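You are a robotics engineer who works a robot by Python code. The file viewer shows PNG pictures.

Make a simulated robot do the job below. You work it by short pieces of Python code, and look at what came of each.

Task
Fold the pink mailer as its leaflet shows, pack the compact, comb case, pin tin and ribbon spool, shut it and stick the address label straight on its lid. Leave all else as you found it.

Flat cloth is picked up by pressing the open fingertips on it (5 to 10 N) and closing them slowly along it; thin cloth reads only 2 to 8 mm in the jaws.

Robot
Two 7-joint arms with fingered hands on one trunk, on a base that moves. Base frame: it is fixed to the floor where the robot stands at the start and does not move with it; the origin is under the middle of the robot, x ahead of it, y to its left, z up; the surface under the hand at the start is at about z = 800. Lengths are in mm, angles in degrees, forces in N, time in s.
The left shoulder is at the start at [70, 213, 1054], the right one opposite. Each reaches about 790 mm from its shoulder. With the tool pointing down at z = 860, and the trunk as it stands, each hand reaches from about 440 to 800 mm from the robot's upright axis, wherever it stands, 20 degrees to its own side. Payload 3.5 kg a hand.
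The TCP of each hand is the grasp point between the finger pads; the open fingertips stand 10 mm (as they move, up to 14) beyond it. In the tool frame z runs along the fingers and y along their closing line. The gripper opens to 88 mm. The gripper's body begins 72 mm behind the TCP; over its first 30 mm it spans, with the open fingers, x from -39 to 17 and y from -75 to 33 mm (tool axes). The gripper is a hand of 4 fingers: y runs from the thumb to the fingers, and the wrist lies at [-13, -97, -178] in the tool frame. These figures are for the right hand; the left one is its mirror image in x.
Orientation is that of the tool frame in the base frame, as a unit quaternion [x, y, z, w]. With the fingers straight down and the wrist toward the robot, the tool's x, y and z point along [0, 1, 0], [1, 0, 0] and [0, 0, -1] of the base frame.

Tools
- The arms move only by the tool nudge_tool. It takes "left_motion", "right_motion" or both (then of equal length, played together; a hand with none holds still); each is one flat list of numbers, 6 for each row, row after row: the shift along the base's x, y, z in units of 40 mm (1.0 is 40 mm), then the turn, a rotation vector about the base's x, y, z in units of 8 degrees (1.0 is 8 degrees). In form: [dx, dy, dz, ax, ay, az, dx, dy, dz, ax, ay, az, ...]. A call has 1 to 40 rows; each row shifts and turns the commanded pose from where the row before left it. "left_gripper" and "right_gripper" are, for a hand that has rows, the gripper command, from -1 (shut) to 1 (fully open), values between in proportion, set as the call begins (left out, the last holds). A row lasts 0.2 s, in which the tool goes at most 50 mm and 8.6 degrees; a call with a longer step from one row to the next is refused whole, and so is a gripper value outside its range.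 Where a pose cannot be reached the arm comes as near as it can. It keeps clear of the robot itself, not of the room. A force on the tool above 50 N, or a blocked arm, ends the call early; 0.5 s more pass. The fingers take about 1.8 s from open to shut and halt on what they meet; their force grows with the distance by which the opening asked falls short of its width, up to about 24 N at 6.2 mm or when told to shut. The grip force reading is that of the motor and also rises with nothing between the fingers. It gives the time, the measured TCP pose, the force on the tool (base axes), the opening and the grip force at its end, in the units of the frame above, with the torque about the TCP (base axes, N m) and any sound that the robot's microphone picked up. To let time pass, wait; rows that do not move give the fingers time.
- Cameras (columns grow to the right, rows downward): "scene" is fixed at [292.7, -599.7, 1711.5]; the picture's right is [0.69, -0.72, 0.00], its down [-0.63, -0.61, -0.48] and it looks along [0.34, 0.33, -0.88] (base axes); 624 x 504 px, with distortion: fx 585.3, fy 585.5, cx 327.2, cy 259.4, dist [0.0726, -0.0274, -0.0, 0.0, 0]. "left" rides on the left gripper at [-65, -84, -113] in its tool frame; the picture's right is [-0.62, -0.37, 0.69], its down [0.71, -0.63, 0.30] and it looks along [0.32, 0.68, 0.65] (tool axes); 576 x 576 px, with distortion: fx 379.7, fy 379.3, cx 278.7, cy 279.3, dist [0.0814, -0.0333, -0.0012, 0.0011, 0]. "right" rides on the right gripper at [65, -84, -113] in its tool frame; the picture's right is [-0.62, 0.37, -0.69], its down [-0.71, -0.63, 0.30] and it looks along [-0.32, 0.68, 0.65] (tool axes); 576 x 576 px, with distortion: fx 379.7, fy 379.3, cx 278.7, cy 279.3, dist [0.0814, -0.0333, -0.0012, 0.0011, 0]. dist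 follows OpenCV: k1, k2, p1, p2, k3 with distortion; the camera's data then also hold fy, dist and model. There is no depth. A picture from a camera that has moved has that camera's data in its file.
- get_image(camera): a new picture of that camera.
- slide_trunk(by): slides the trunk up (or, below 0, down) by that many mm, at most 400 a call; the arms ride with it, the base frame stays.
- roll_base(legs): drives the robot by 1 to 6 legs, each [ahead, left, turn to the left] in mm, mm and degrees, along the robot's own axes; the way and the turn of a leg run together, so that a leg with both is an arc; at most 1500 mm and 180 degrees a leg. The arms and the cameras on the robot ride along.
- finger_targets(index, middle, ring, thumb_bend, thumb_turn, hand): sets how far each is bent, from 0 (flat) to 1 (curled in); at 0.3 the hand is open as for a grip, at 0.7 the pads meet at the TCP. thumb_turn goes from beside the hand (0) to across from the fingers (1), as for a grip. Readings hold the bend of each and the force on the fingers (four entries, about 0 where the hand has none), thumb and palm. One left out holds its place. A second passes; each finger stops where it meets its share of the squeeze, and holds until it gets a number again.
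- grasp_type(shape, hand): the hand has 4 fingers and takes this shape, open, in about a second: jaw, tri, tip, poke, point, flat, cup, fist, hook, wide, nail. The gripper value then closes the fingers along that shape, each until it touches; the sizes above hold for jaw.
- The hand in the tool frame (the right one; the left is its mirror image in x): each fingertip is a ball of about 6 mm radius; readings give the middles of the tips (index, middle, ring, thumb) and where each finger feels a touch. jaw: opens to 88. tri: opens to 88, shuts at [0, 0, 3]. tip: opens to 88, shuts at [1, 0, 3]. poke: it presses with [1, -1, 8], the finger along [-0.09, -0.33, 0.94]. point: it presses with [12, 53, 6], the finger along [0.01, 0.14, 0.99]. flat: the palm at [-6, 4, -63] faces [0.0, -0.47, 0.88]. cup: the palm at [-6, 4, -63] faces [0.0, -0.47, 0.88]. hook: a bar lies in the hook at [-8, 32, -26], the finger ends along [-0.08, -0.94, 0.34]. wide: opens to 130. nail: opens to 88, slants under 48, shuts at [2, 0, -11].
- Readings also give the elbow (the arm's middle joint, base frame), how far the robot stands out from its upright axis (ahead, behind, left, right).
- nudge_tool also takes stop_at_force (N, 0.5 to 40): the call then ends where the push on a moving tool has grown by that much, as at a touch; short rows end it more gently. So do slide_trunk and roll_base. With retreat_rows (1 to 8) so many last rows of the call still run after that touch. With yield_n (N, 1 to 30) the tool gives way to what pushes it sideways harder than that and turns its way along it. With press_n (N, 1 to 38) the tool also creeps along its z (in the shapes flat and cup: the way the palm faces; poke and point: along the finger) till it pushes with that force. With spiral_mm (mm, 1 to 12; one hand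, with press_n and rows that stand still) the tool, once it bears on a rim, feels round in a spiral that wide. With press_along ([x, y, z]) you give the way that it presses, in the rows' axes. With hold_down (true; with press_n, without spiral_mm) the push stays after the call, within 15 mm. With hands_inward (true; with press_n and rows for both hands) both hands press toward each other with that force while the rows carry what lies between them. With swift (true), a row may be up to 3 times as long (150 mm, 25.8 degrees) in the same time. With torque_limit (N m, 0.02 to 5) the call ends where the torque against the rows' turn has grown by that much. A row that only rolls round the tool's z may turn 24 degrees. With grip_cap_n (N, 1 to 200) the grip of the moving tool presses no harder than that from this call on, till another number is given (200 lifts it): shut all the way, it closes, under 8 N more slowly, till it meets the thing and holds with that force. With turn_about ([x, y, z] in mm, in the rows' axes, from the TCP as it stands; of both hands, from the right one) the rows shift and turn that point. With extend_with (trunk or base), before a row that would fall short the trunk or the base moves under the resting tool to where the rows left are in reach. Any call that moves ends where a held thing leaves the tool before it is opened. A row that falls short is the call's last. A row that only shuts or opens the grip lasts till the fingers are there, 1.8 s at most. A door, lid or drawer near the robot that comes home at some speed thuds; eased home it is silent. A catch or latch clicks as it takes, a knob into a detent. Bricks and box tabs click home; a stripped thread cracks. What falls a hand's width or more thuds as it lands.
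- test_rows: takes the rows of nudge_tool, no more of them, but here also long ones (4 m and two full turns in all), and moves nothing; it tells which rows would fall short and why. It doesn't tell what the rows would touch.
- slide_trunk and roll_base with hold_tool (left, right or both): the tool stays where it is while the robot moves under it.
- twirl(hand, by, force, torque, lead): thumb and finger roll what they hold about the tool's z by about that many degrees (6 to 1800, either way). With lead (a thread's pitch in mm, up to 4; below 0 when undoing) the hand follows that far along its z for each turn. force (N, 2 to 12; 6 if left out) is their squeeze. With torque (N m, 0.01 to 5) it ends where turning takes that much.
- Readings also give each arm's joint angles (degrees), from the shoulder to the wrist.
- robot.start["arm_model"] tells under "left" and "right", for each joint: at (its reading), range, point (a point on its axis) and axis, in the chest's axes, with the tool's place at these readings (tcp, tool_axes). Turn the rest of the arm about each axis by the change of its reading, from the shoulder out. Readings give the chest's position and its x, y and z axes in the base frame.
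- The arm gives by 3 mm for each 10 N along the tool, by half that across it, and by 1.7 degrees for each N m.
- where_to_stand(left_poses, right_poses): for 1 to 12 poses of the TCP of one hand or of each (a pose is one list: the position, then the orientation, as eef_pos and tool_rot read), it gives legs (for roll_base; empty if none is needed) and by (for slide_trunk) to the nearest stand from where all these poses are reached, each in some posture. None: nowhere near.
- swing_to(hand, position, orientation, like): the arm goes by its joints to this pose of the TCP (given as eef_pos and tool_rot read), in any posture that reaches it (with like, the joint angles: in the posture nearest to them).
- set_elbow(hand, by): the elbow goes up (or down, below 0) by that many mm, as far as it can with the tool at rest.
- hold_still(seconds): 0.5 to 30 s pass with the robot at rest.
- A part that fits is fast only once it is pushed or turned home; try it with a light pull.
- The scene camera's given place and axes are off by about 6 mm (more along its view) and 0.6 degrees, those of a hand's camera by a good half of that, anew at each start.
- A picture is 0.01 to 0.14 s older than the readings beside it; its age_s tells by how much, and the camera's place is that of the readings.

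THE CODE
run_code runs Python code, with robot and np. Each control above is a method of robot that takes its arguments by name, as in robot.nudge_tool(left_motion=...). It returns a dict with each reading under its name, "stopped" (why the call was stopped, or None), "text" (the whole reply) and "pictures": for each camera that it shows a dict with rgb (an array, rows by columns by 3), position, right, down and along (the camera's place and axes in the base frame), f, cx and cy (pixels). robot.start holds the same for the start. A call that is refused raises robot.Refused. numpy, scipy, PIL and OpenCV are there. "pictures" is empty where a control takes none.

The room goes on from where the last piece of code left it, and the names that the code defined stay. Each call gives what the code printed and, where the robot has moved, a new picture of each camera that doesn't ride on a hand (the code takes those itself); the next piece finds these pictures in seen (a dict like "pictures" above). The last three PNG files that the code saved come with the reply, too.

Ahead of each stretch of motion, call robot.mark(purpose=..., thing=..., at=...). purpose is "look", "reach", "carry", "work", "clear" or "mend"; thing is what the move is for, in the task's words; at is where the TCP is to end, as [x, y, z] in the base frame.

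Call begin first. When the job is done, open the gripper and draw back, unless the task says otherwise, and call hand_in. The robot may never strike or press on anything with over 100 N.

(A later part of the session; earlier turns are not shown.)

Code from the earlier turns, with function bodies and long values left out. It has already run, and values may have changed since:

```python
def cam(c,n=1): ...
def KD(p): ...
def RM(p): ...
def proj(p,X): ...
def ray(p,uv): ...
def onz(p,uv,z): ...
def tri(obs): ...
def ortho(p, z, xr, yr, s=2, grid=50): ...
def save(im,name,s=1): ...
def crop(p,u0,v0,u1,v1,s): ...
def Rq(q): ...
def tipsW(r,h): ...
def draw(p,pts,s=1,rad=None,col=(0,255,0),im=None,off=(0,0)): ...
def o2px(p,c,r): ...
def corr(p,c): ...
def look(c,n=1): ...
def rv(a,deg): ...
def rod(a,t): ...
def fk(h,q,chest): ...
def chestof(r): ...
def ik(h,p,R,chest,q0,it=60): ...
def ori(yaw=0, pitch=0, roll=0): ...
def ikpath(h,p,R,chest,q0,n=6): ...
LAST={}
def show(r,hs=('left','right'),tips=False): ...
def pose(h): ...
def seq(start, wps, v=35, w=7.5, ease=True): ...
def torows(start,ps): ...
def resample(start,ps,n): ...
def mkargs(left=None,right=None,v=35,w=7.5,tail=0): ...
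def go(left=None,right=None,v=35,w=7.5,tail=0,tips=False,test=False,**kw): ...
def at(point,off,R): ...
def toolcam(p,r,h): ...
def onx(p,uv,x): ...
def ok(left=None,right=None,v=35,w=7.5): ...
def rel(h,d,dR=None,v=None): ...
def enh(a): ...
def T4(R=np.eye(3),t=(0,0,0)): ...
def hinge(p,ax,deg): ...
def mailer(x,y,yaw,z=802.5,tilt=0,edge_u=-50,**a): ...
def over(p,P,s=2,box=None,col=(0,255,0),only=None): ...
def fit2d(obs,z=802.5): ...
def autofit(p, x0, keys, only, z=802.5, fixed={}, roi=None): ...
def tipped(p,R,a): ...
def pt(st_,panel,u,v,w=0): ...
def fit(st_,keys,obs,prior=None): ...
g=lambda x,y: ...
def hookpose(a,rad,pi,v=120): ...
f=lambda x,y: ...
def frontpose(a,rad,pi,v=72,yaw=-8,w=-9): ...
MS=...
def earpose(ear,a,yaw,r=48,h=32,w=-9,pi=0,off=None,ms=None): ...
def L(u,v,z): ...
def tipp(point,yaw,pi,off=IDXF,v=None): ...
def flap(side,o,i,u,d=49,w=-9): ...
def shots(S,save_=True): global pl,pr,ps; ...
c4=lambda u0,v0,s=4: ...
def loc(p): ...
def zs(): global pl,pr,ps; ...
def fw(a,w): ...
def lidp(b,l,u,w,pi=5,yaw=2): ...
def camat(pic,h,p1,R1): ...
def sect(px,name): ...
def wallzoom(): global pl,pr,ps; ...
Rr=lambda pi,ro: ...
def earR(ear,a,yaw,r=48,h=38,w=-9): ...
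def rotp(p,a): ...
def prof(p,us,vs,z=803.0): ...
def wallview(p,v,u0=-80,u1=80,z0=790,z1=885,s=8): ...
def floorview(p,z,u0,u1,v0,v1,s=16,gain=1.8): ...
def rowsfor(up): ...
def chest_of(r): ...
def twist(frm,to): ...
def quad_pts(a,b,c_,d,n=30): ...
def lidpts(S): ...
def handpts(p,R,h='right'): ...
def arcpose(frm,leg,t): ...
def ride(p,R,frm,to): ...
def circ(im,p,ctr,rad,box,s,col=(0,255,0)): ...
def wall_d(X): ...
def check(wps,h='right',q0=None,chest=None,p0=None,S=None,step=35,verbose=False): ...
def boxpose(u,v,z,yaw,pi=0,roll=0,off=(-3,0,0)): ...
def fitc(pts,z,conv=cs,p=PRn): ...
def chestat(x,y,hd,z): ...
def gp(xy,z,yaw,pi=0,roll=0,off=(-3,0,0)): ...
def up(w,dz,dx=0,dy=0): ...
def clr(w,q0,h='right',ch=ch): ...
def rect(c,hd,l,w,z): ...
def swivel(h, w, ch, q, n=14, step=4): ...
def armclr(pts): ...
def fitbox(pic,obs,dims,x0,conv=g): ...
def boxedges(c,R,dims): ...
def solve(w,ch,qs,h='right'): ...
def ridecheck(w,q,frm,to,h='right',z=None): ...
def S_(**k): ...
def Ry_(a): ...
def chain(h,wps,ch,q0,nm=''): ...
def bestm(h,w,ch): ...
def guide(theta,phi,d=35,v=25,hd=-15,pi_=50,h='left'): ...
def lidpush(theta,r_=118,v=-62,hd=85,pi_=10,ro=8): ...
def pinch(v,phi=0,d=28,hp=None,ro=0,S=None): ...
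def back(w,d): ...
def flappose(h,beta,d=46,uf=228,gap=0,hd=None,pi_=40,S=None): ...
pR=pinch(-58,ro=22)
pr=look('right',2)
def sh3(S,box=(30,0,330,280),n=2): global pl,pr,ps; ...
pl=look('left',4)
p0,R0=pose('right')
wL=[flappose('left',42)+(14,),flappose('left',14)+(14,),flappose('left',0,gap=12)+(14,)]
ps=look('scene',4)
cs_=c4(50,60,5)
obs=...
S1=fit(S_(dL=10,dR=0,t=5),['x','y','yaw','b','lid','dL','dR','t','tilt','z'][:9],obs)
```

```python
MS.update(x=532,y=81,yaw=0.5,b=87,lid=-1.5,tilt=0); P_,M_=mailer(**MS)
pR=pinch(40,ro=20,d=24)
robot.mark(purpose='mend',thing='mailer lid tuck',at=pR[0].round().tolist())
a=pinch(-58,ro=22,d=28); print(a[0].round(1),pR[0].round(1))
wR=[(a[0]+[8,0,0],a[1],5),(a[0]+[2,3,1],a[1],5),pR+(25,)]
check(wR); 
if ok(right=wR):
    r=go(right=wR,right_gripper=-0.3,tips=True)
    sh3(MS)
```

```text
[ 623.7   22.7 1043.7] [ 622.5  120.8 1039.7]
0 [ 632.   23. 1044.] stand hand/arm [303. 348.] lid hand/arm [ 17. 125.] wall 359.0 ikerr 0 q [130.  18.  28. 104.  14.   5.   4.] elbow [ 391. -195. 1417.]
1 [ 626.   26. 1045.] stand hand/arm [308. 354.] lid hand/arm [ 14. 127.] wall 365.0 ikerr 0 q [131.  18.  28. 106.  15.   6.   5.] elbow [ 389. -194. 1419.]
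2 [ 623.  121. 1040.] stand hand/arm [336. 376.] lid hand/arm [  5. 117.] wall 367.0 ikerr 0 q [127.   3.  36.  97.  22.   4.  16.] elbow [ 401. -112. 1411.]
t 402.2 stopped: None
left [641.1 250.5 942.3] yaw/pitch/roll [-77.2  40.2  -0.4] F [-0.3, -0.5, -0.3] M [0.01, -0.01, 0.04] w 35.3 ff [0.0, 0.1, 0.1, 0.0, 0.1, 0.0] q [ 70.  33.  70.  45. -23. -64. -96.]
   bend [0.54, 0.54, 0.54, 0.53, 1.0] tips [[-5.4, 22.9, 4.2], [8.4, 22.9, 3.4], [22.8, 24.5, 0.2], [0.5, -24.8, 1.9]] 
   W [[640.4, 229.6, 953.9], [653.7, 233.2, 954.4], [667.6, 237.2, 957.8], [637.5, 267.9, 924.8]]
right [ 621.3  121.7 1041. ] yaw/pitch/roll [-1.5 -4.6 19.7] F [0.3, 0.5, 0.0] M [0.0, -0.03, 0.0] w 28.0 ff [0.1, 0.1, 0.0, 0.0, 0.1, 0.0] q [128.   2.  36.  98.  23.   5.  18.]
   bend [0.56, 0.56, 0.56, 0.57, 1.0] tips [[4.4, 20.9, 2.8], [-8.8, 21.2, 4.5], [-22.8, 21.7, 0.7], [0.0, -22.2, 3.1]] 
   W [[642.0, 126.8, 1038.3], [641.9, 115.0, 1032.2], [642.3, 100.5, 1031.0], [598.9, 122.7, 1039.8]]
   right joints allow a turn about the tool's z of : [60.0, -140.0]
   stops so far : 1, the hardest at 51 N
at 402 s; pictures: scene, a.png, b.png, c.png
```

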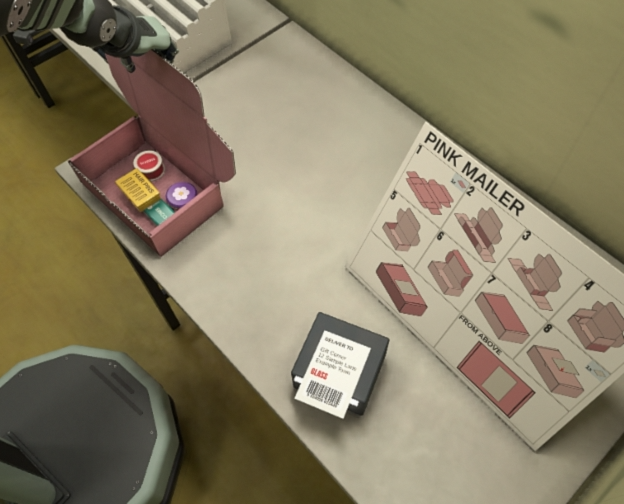

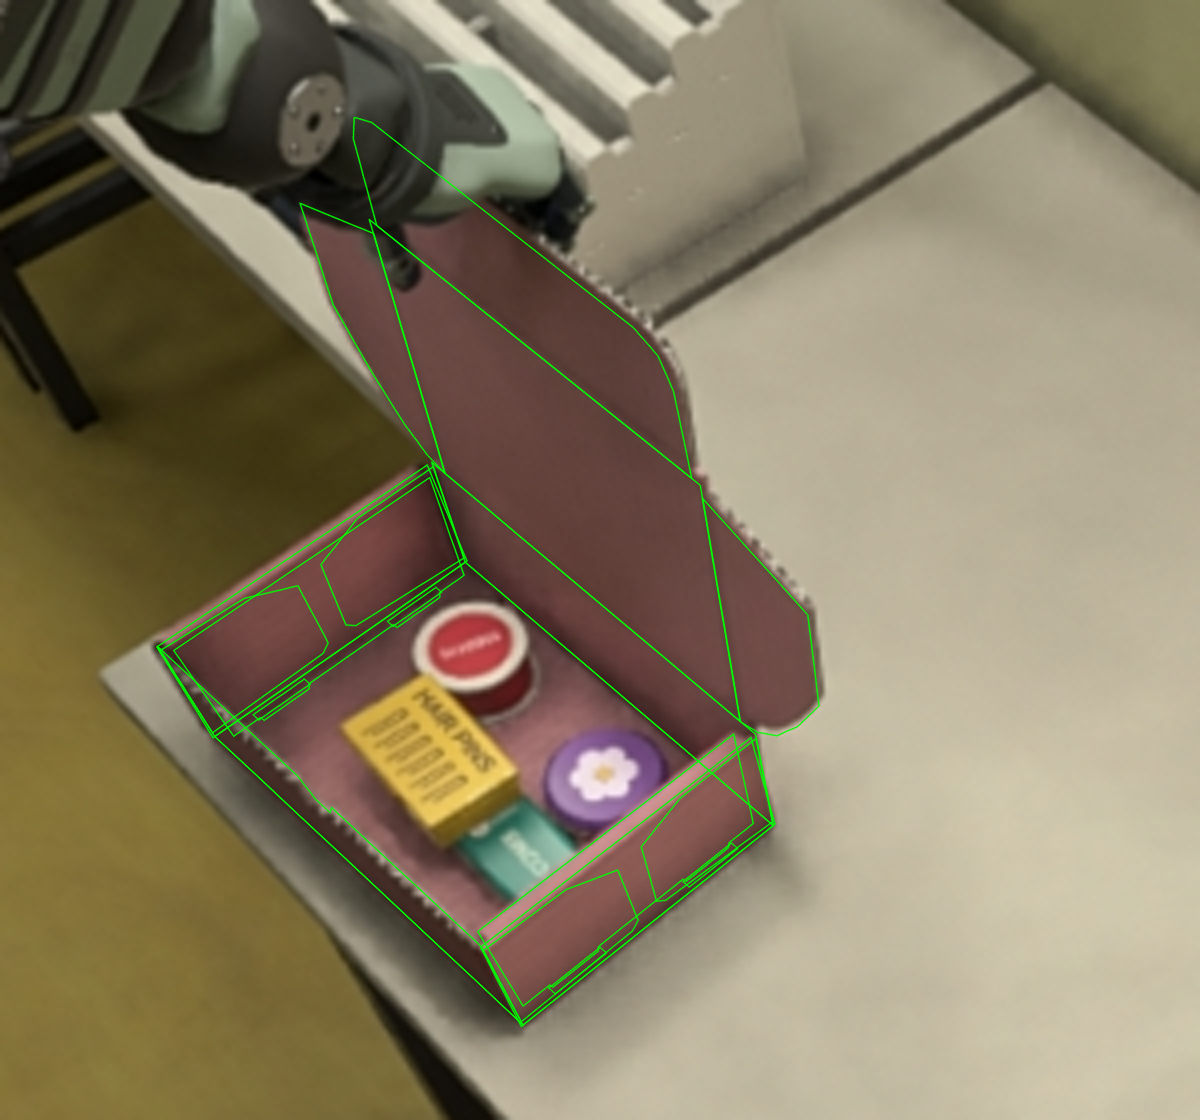

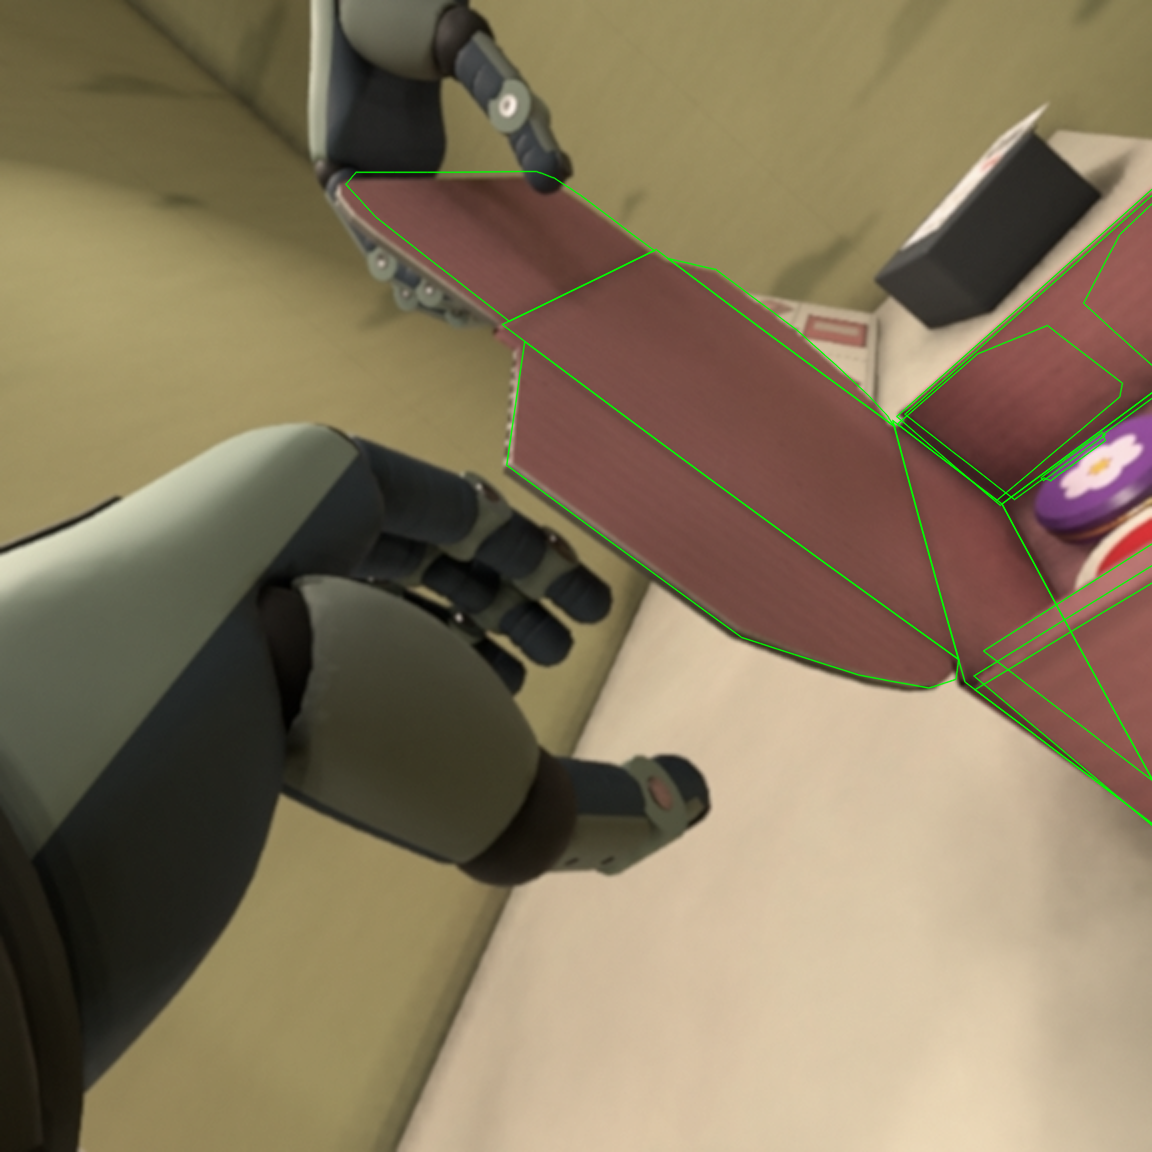

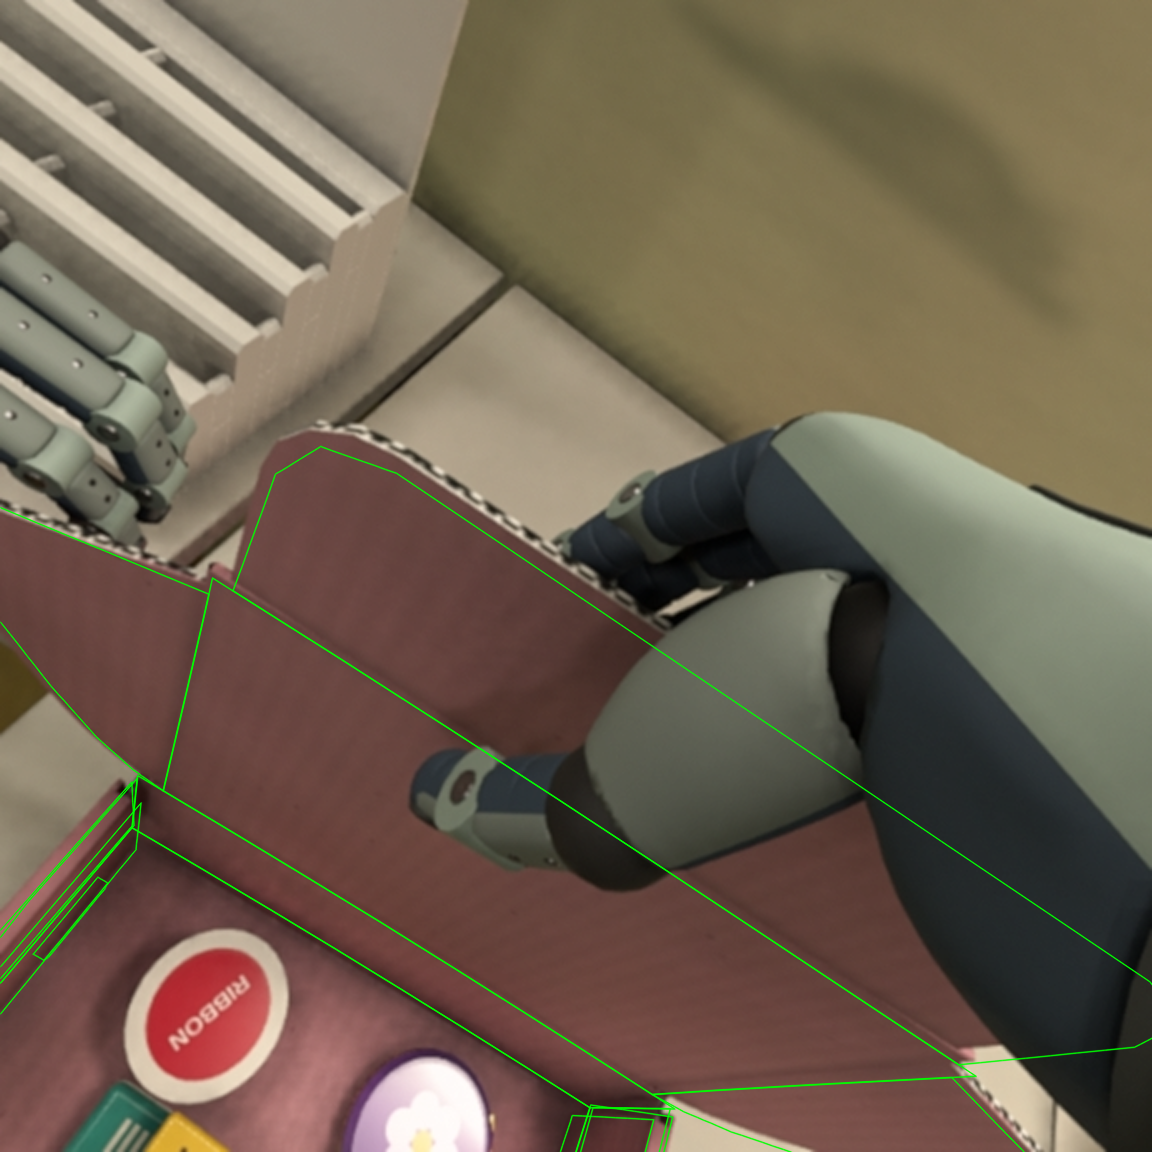

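```python
r=robot.nudge_tool(right_motion=[0]*6,right_gripper=-1,grip_cap_n=200); show(r,('right',),tips=True)
p0,R0=pose('right')
r=go(right=[(p0+[-7,0,0],ori(0.5,-2,20),7),(p0+[-7,0,-9],ori(0.5,-2,20),3)],stop_at_force=12,tips=True)
print(loc(tipsW(r,'right')))
MS.update(b=88.5,lid=-0.3); P_,M_=mailer(**MS); sh3(MS)
```

```text
t 404.4 stopped: None
right [ 621.7  120.6 1043.1] yaw/pitch/roll [-1.3 -4.6 19.8] F [0.4, -0.7, -0.4] M [0.0, -0.03, -0.01] w 0.3 ff [13.1, 5.2, 3.6, 0.1, 21.7, 0.0] q [128.   2.  36.  99.  23.   5.  17.]
   bend [0.7, 0.71, 0.71, 0.7, 1.0] tips [[5.8, 4.2, 3.4], [-8.7, 3.9, 3.4], [-23.0, 2.9, 1.3], [1.4, -5.1, 2.1]] 
   W [[625.8, 127.2, 1041.6], [625.2, 113.6, 1036.7], [624.0, 99.4, 1033.9], [616.5, 122.6, 1042.0]]
   left_mean force : [0.14, -0.05, 0.17]
   right_mean force : [0.09, -0.21, 0.08]
   right_touch : [[6.0, 0.9, 3.5], [-7.9, -0.7, 2.8], [-22.9, 0.4, 1.4], [1.2, -2.0, 2.0]]
   right joints allow a turn about the tool's z of : [60.0, -140.0]
   stops so far : 1, the hardest at 51 N
t 405.5 stopped: None
left [640.9 248.1 943. ] yaw/pitch/roll [-77.1  40.2  -0.2] F [-0.1, -0.1, 0.3] M [-0.02, 0.02, 0.02] w 35.3 ff [0.1, 0.0, 0.1, 0.1, 0.0, 0.0] q [ 70.  33.  70.  44. -23. -64. -96.]
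   bend [0.54, 0.54, 0.54, 0.53, 1.0] tips [[-5.4, 22.9, 4.2], [8.4, 22.9, 3.4], [22.8, 24.5, 0.2], [0.5, -24.8, 1.9]] 
   W [[640.2, 227.2, 954.6], [653.5, 230.8, 955.2], [667.4, 234.8, 958.6], [637.4, 265.5, 925.5]]
right [ 616.2  120.5 1039.8] yaw/pitch/roll [ 0.4 -1.7 20.3] F [1.6, -2.4, 9.8] M [0.01, -0.03, 0.06] w 0.3 ff [14.3, 5.5, 4.2, 0.1, 23.9, 0.0] q [128.   3.  36. 101.  22.  10.  17.]
   bend [0.7, 0.71, 0.71, 0.7, 1.0] tips [[5.8, 4.2, 3.4], [-8.7, 3.9, 3.4], [-23.1, 2.7, 0.4], [1.1, -6.6, 1.5]] 
   W [[620.3, 127.2, 1038.5], [620.0, 113.6, 1033.5], [619.0, 99.0, 1031.3], [609.6, 121.9, 1039.0]]
   right_touch : [[6.1, 1.1, 3.2], [-8.0, -0.6, 3.3], [-24.1, -1.4, -0.1], [0.3, -1.8, 1.9]]
   right joints allow a turn about the tool's z of : [70.0, -150.0]
   stops so far : 1, the hardest at 51 N
[[ 88.7  45.4 236. ]
 [ 88.3  31.8 231. ]
 [ 87.2  17.3 228.8]
 [ 77.9  40.3 236.5]]
at 406 s; pictures: scene, a.png, b.png, c.png
```

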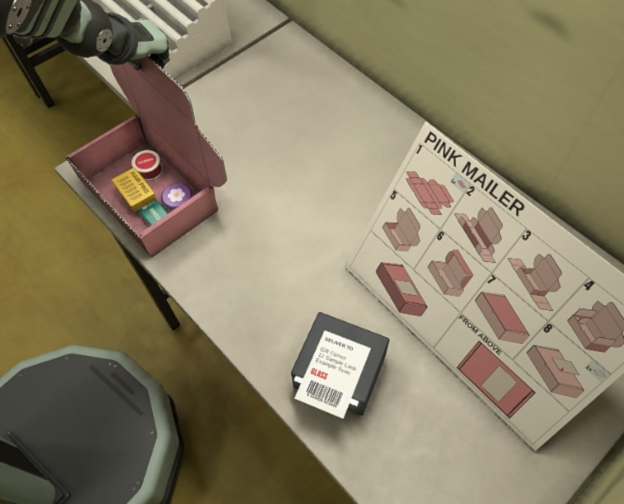

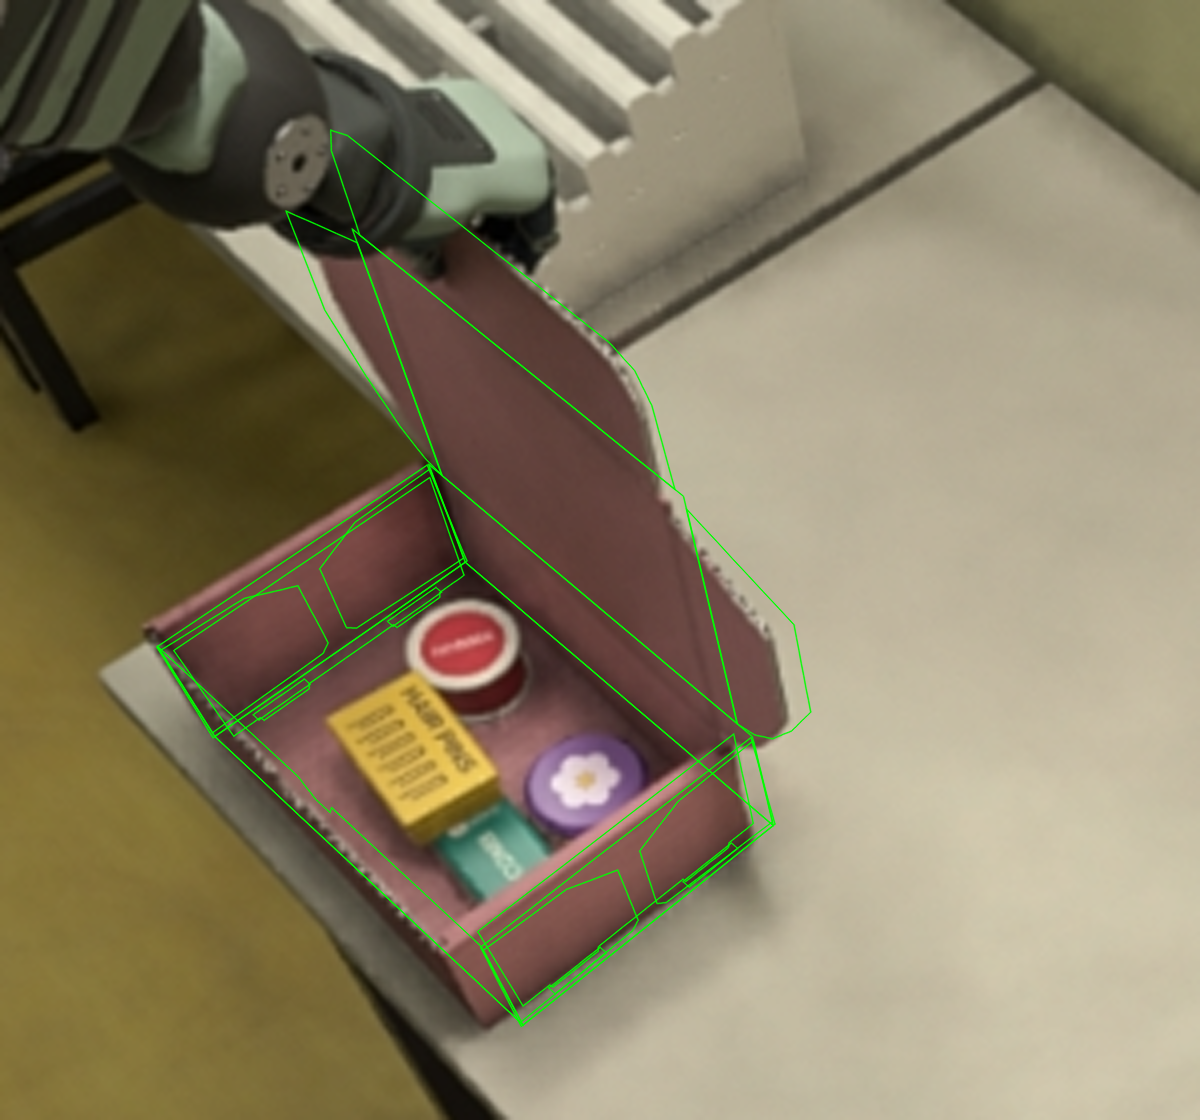

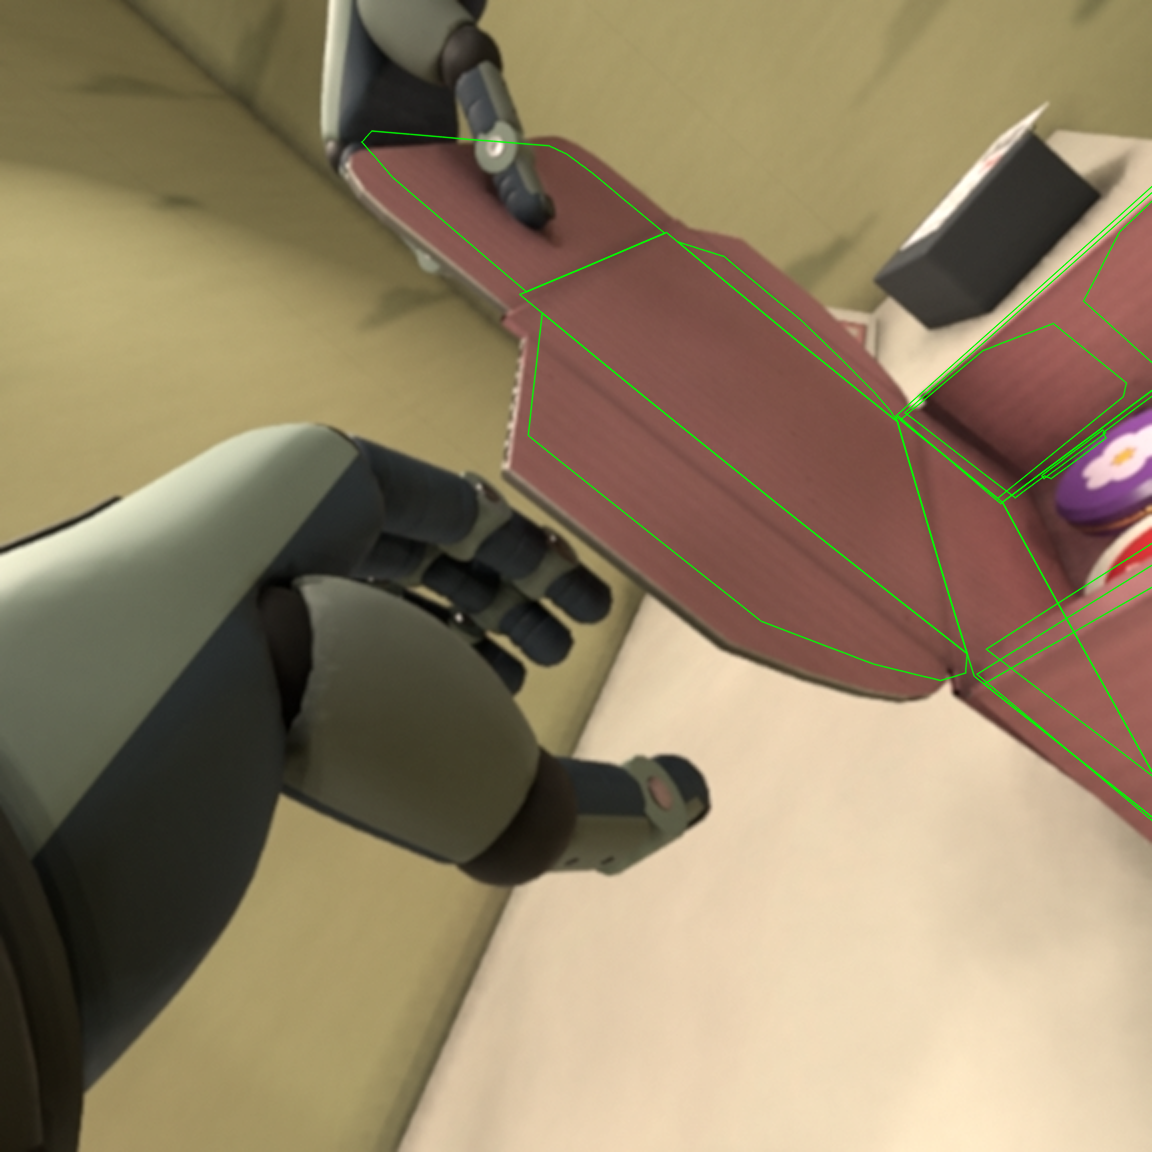

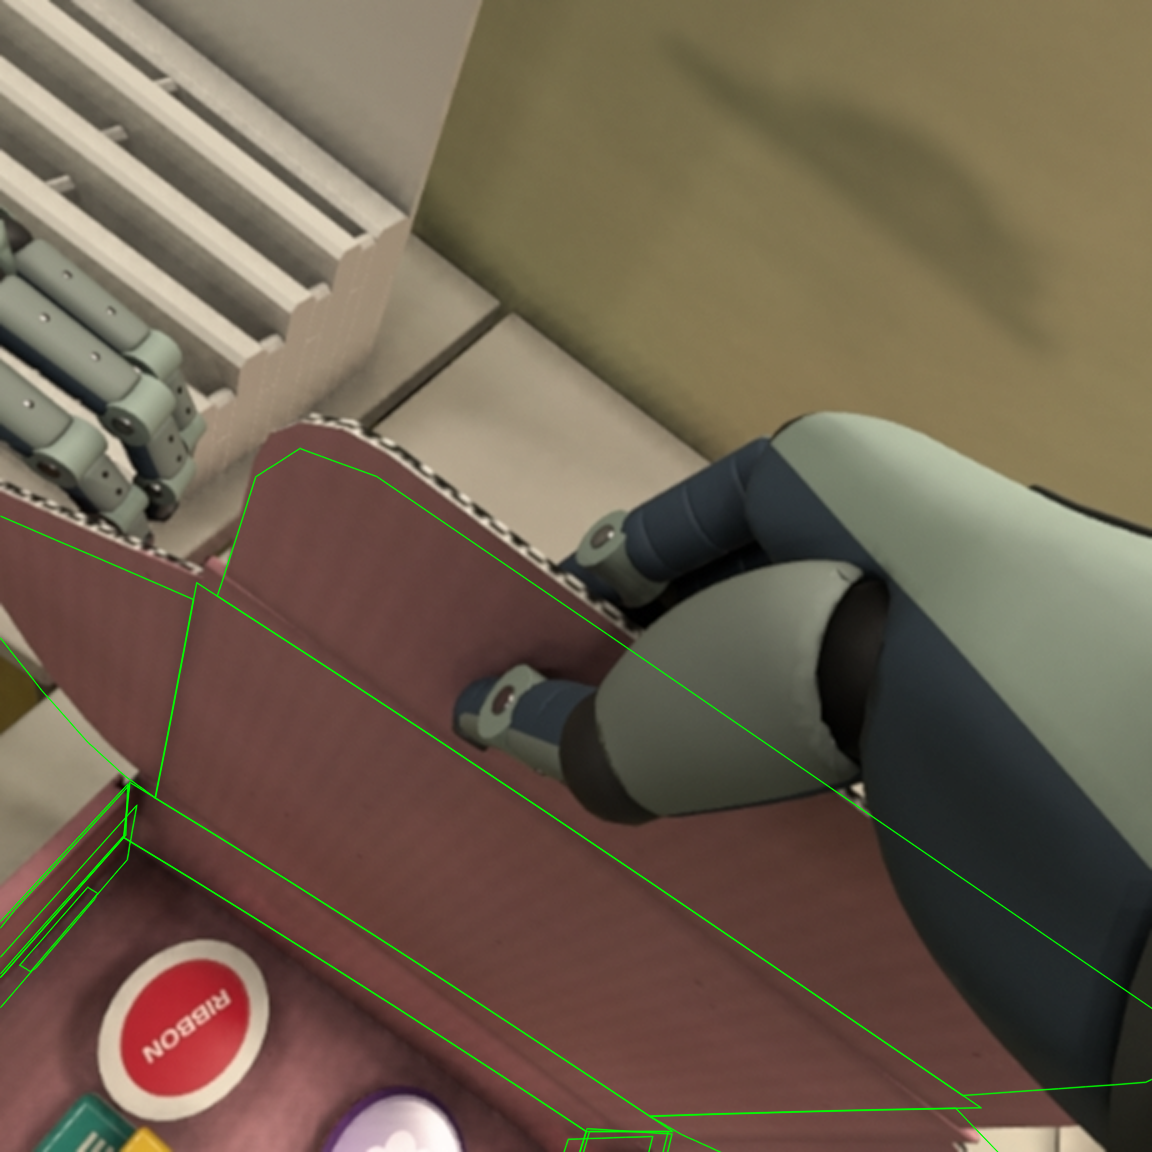

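```python
so=c4(30,0,4)
obs=[('front',(-142,114),ps,so(150,634)),('front',(-142,-114),ps,so(445,948)),('floor',(-75,-117),ps,so(487,1027)),('floor',(75,-117),ps,so(755,838)),('lid',(285,-104),ps,so(660,497)),('dR',(258,-163),ps,so(775,640)),
('lid',(285,104),pl,g(505,320)),('dL',(258,163),pl,g(505,468)),('dL',(203,163),pl,g(725,648)),('lid',(142,104),pl,g(945,668)),('dL',(278,104),pl,g(524,338)),('dR',(258,-163),pl,g(742,238)),('lid',(285,-104),pl,g(680,222)),('lid',(285,104),pr,g(210,560)),('lid',(285,-104),pr,g(975,1140)),('tuck',(346,78),pl,g(362,147))]
S1=fit(S_(dL=0,dR=0,t=0),['x','y','yaw','b','lid','t'],obs)
save(over(ps,mailer(**S1)[0],4,(30,0,330,280)),'a.png',1); save(over(pl,mailer(**S1)[0],2),'b.png',1)
```

```text
{'x': 527.7, 'y': 87.3, 'yaw': -3.0, 'tilt': 0, 'b': 85.3, 'lid': 2.8, 'f': 89.5, 'feL': 90, 'beL': 90, 'oL': 90, 'iL': 180, 'beR': 90, 'feR': 90, 'oR': 90, 'iR': 180, 'dL': 0, 'dR': 0, 't': -0.5} res [2.5 1.2 1.7 1.  3.4 2.1 1.3 1.4 1.  0.8 1.7 2.3 2.4 0.6 0.2 0.2]
at 406 s; pictures: a.png, b.png
```

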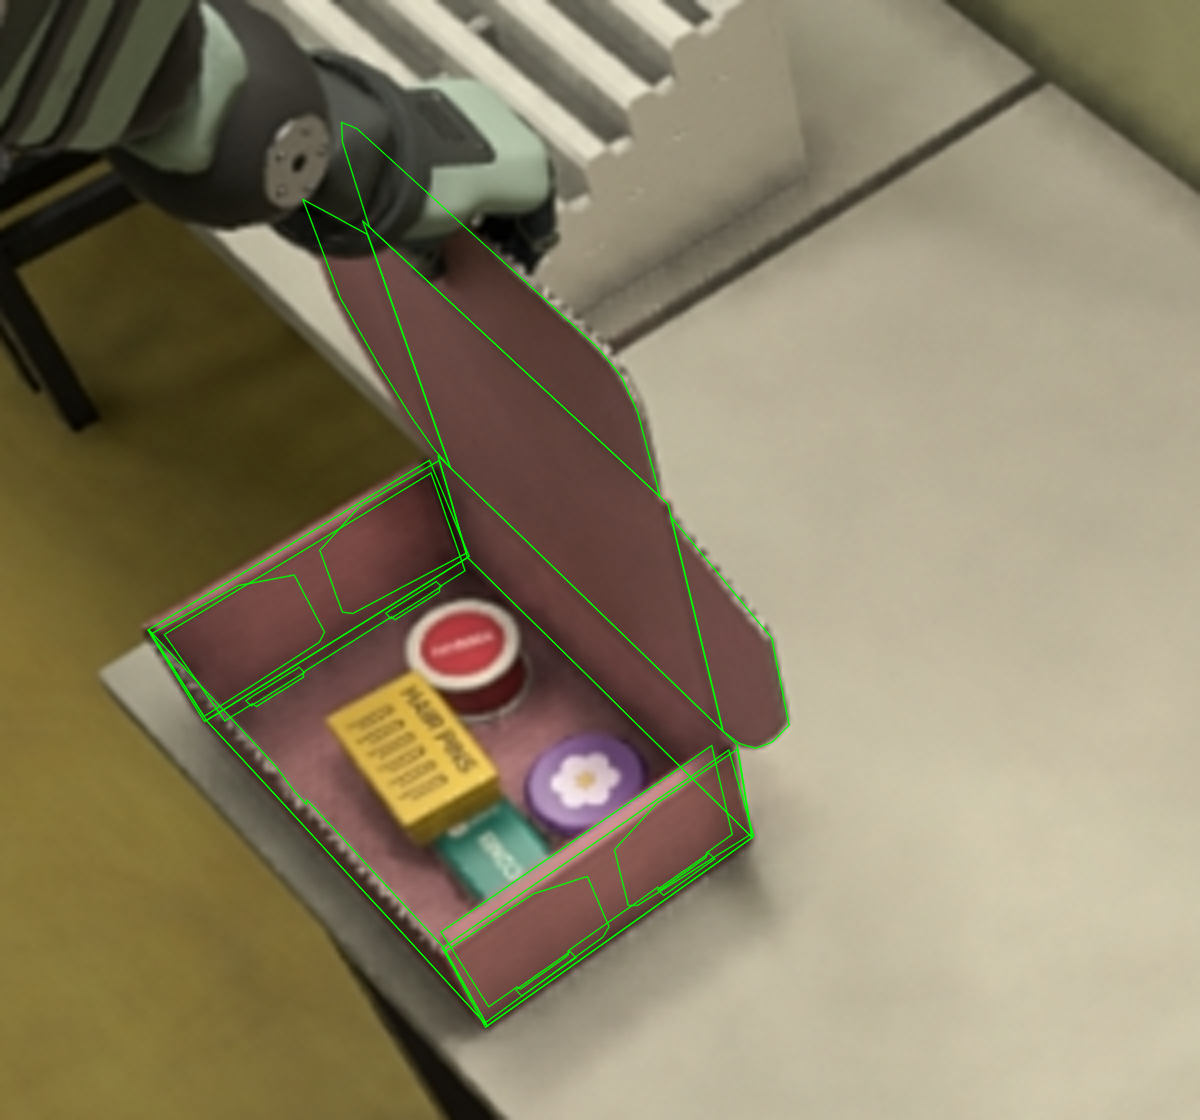

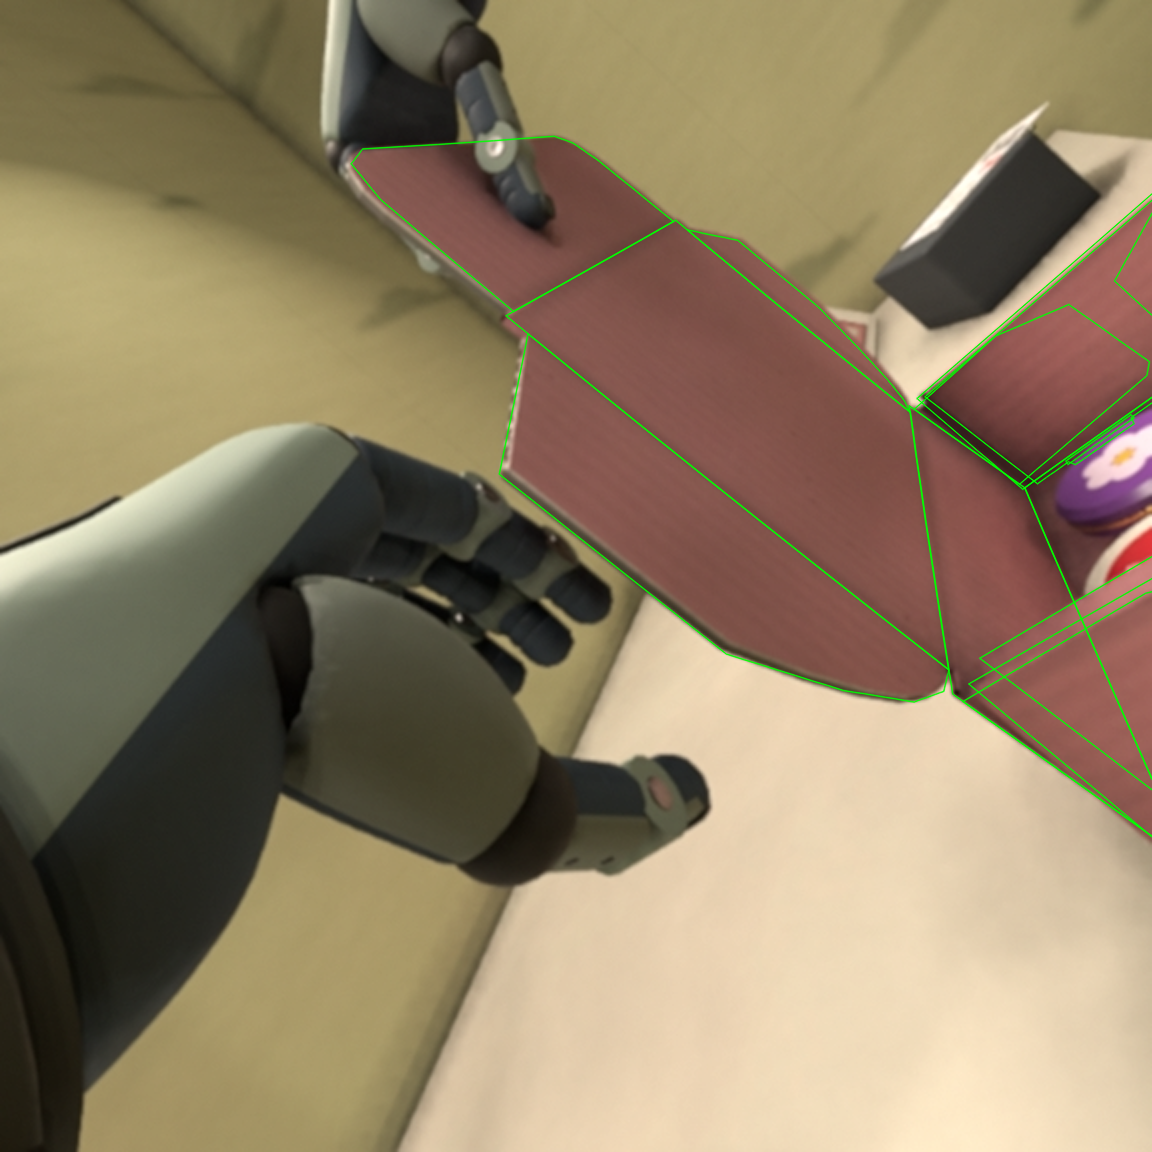

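```python
MS.update(S1); MS.update(t=0); P_,M_=mailer(**MS)
robot.mark(purpose='work',thing='left dust flap',at=flappose('left',120)[0].round().tolist())
wL=[flappose('left',b,d=48)+(10,) for b in (0,14,28,42,55)]
r=go(left=wL,v=10,tail=2,tips=True)
print(loc(tipsW(r,'right')),loc(tipsW(r,'left')),r.get('left_touch'))
sh3(S_(dL=50))
```

```text
t 408.0 stopped: None
left [585.6 246.2 945.2] yaw/pitch/roll [-81.8  39.7  -0. ] F [2.6, 1.5, 0.0] M [-0.03, 0.04, 0.06] w 35.7 ff [2.3, 0.0, 0.0, 0.1, 0.0, 0.0] q [ 76.  42.  59.  64. -27. -58. -98.]
   bend [0.55, 0.54, 0.54, 0.53, 1.0] tips [[-4.8, 23.4, 2.5], [8.4, 22.9, 3.4], [22.8, 24.5, 0.2], [0.5, -24.8, 1.9]] 
   W [[583.6, 226.1, 958.2], [596.7, 227.8, 957.2], [610.9, 230.7, 960.7], [583.6, 263.9, 927.9]]
right [ 616.   120.9 1039.7] yaw/pitch/roll [ 0.5 -1.6 20.3] F [-0.4, -1.1, 11.1] M [0.03, -0.03, 0.06] w 0.3 ff [14.4, 4.7, 4.8, 0.0, 25.2, 0.1] q [128.   3.  36. 101.  22.  10.  17.]
   bend [0.7, 0.71, 0.71, 0.7, 1.0] tips [[5.8, 4.2, 3.4], [-10.5, 4.3, 2.7], [-23.1, 1.9, 0.3], [1.1, -6.6, 1.5]] 
   W [[620.0, 127.6, 1038.4], [620.3, 112.1, 1033.4], [618.1, 99.4, 1031.4], [609.3, 122.3, 1038.9]]
   left_mean force : [2.46, 1.37, 0.32]
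   left_touch : [[-8.7, 29.0, 4.8], None, None, None]
   right_mean force : [-0.48, -1.33, 11.19]
   right_touch : [[6.2, 1.0, 3.7], [-8.6, 0.4, 2.0], [-22.6, -0.2, -0.3], [1.1, -2.2, 2.6]]
   left joints allow a turn about the tool's z of : [130.0, -220.0]
   stops so far : 1, the hardest at 51 N
[[ 90.1  45.1 235.9]
 [ 91.2  29.6 230.9]
 [ 89.6  16.8 228.9]
 [ 79.7  39.2 236.4]] [[ 48.6 141.6 155.7]
 [ 61.6 143.9 154.7]
 [ 75.6 147.5 158.2]
 [ 46.5 179.3 125.4]] [[-8.7, 29.0, 4.8], None, None, None]
at 408 s; pictures: scene, a.png, b.png, c.png
```

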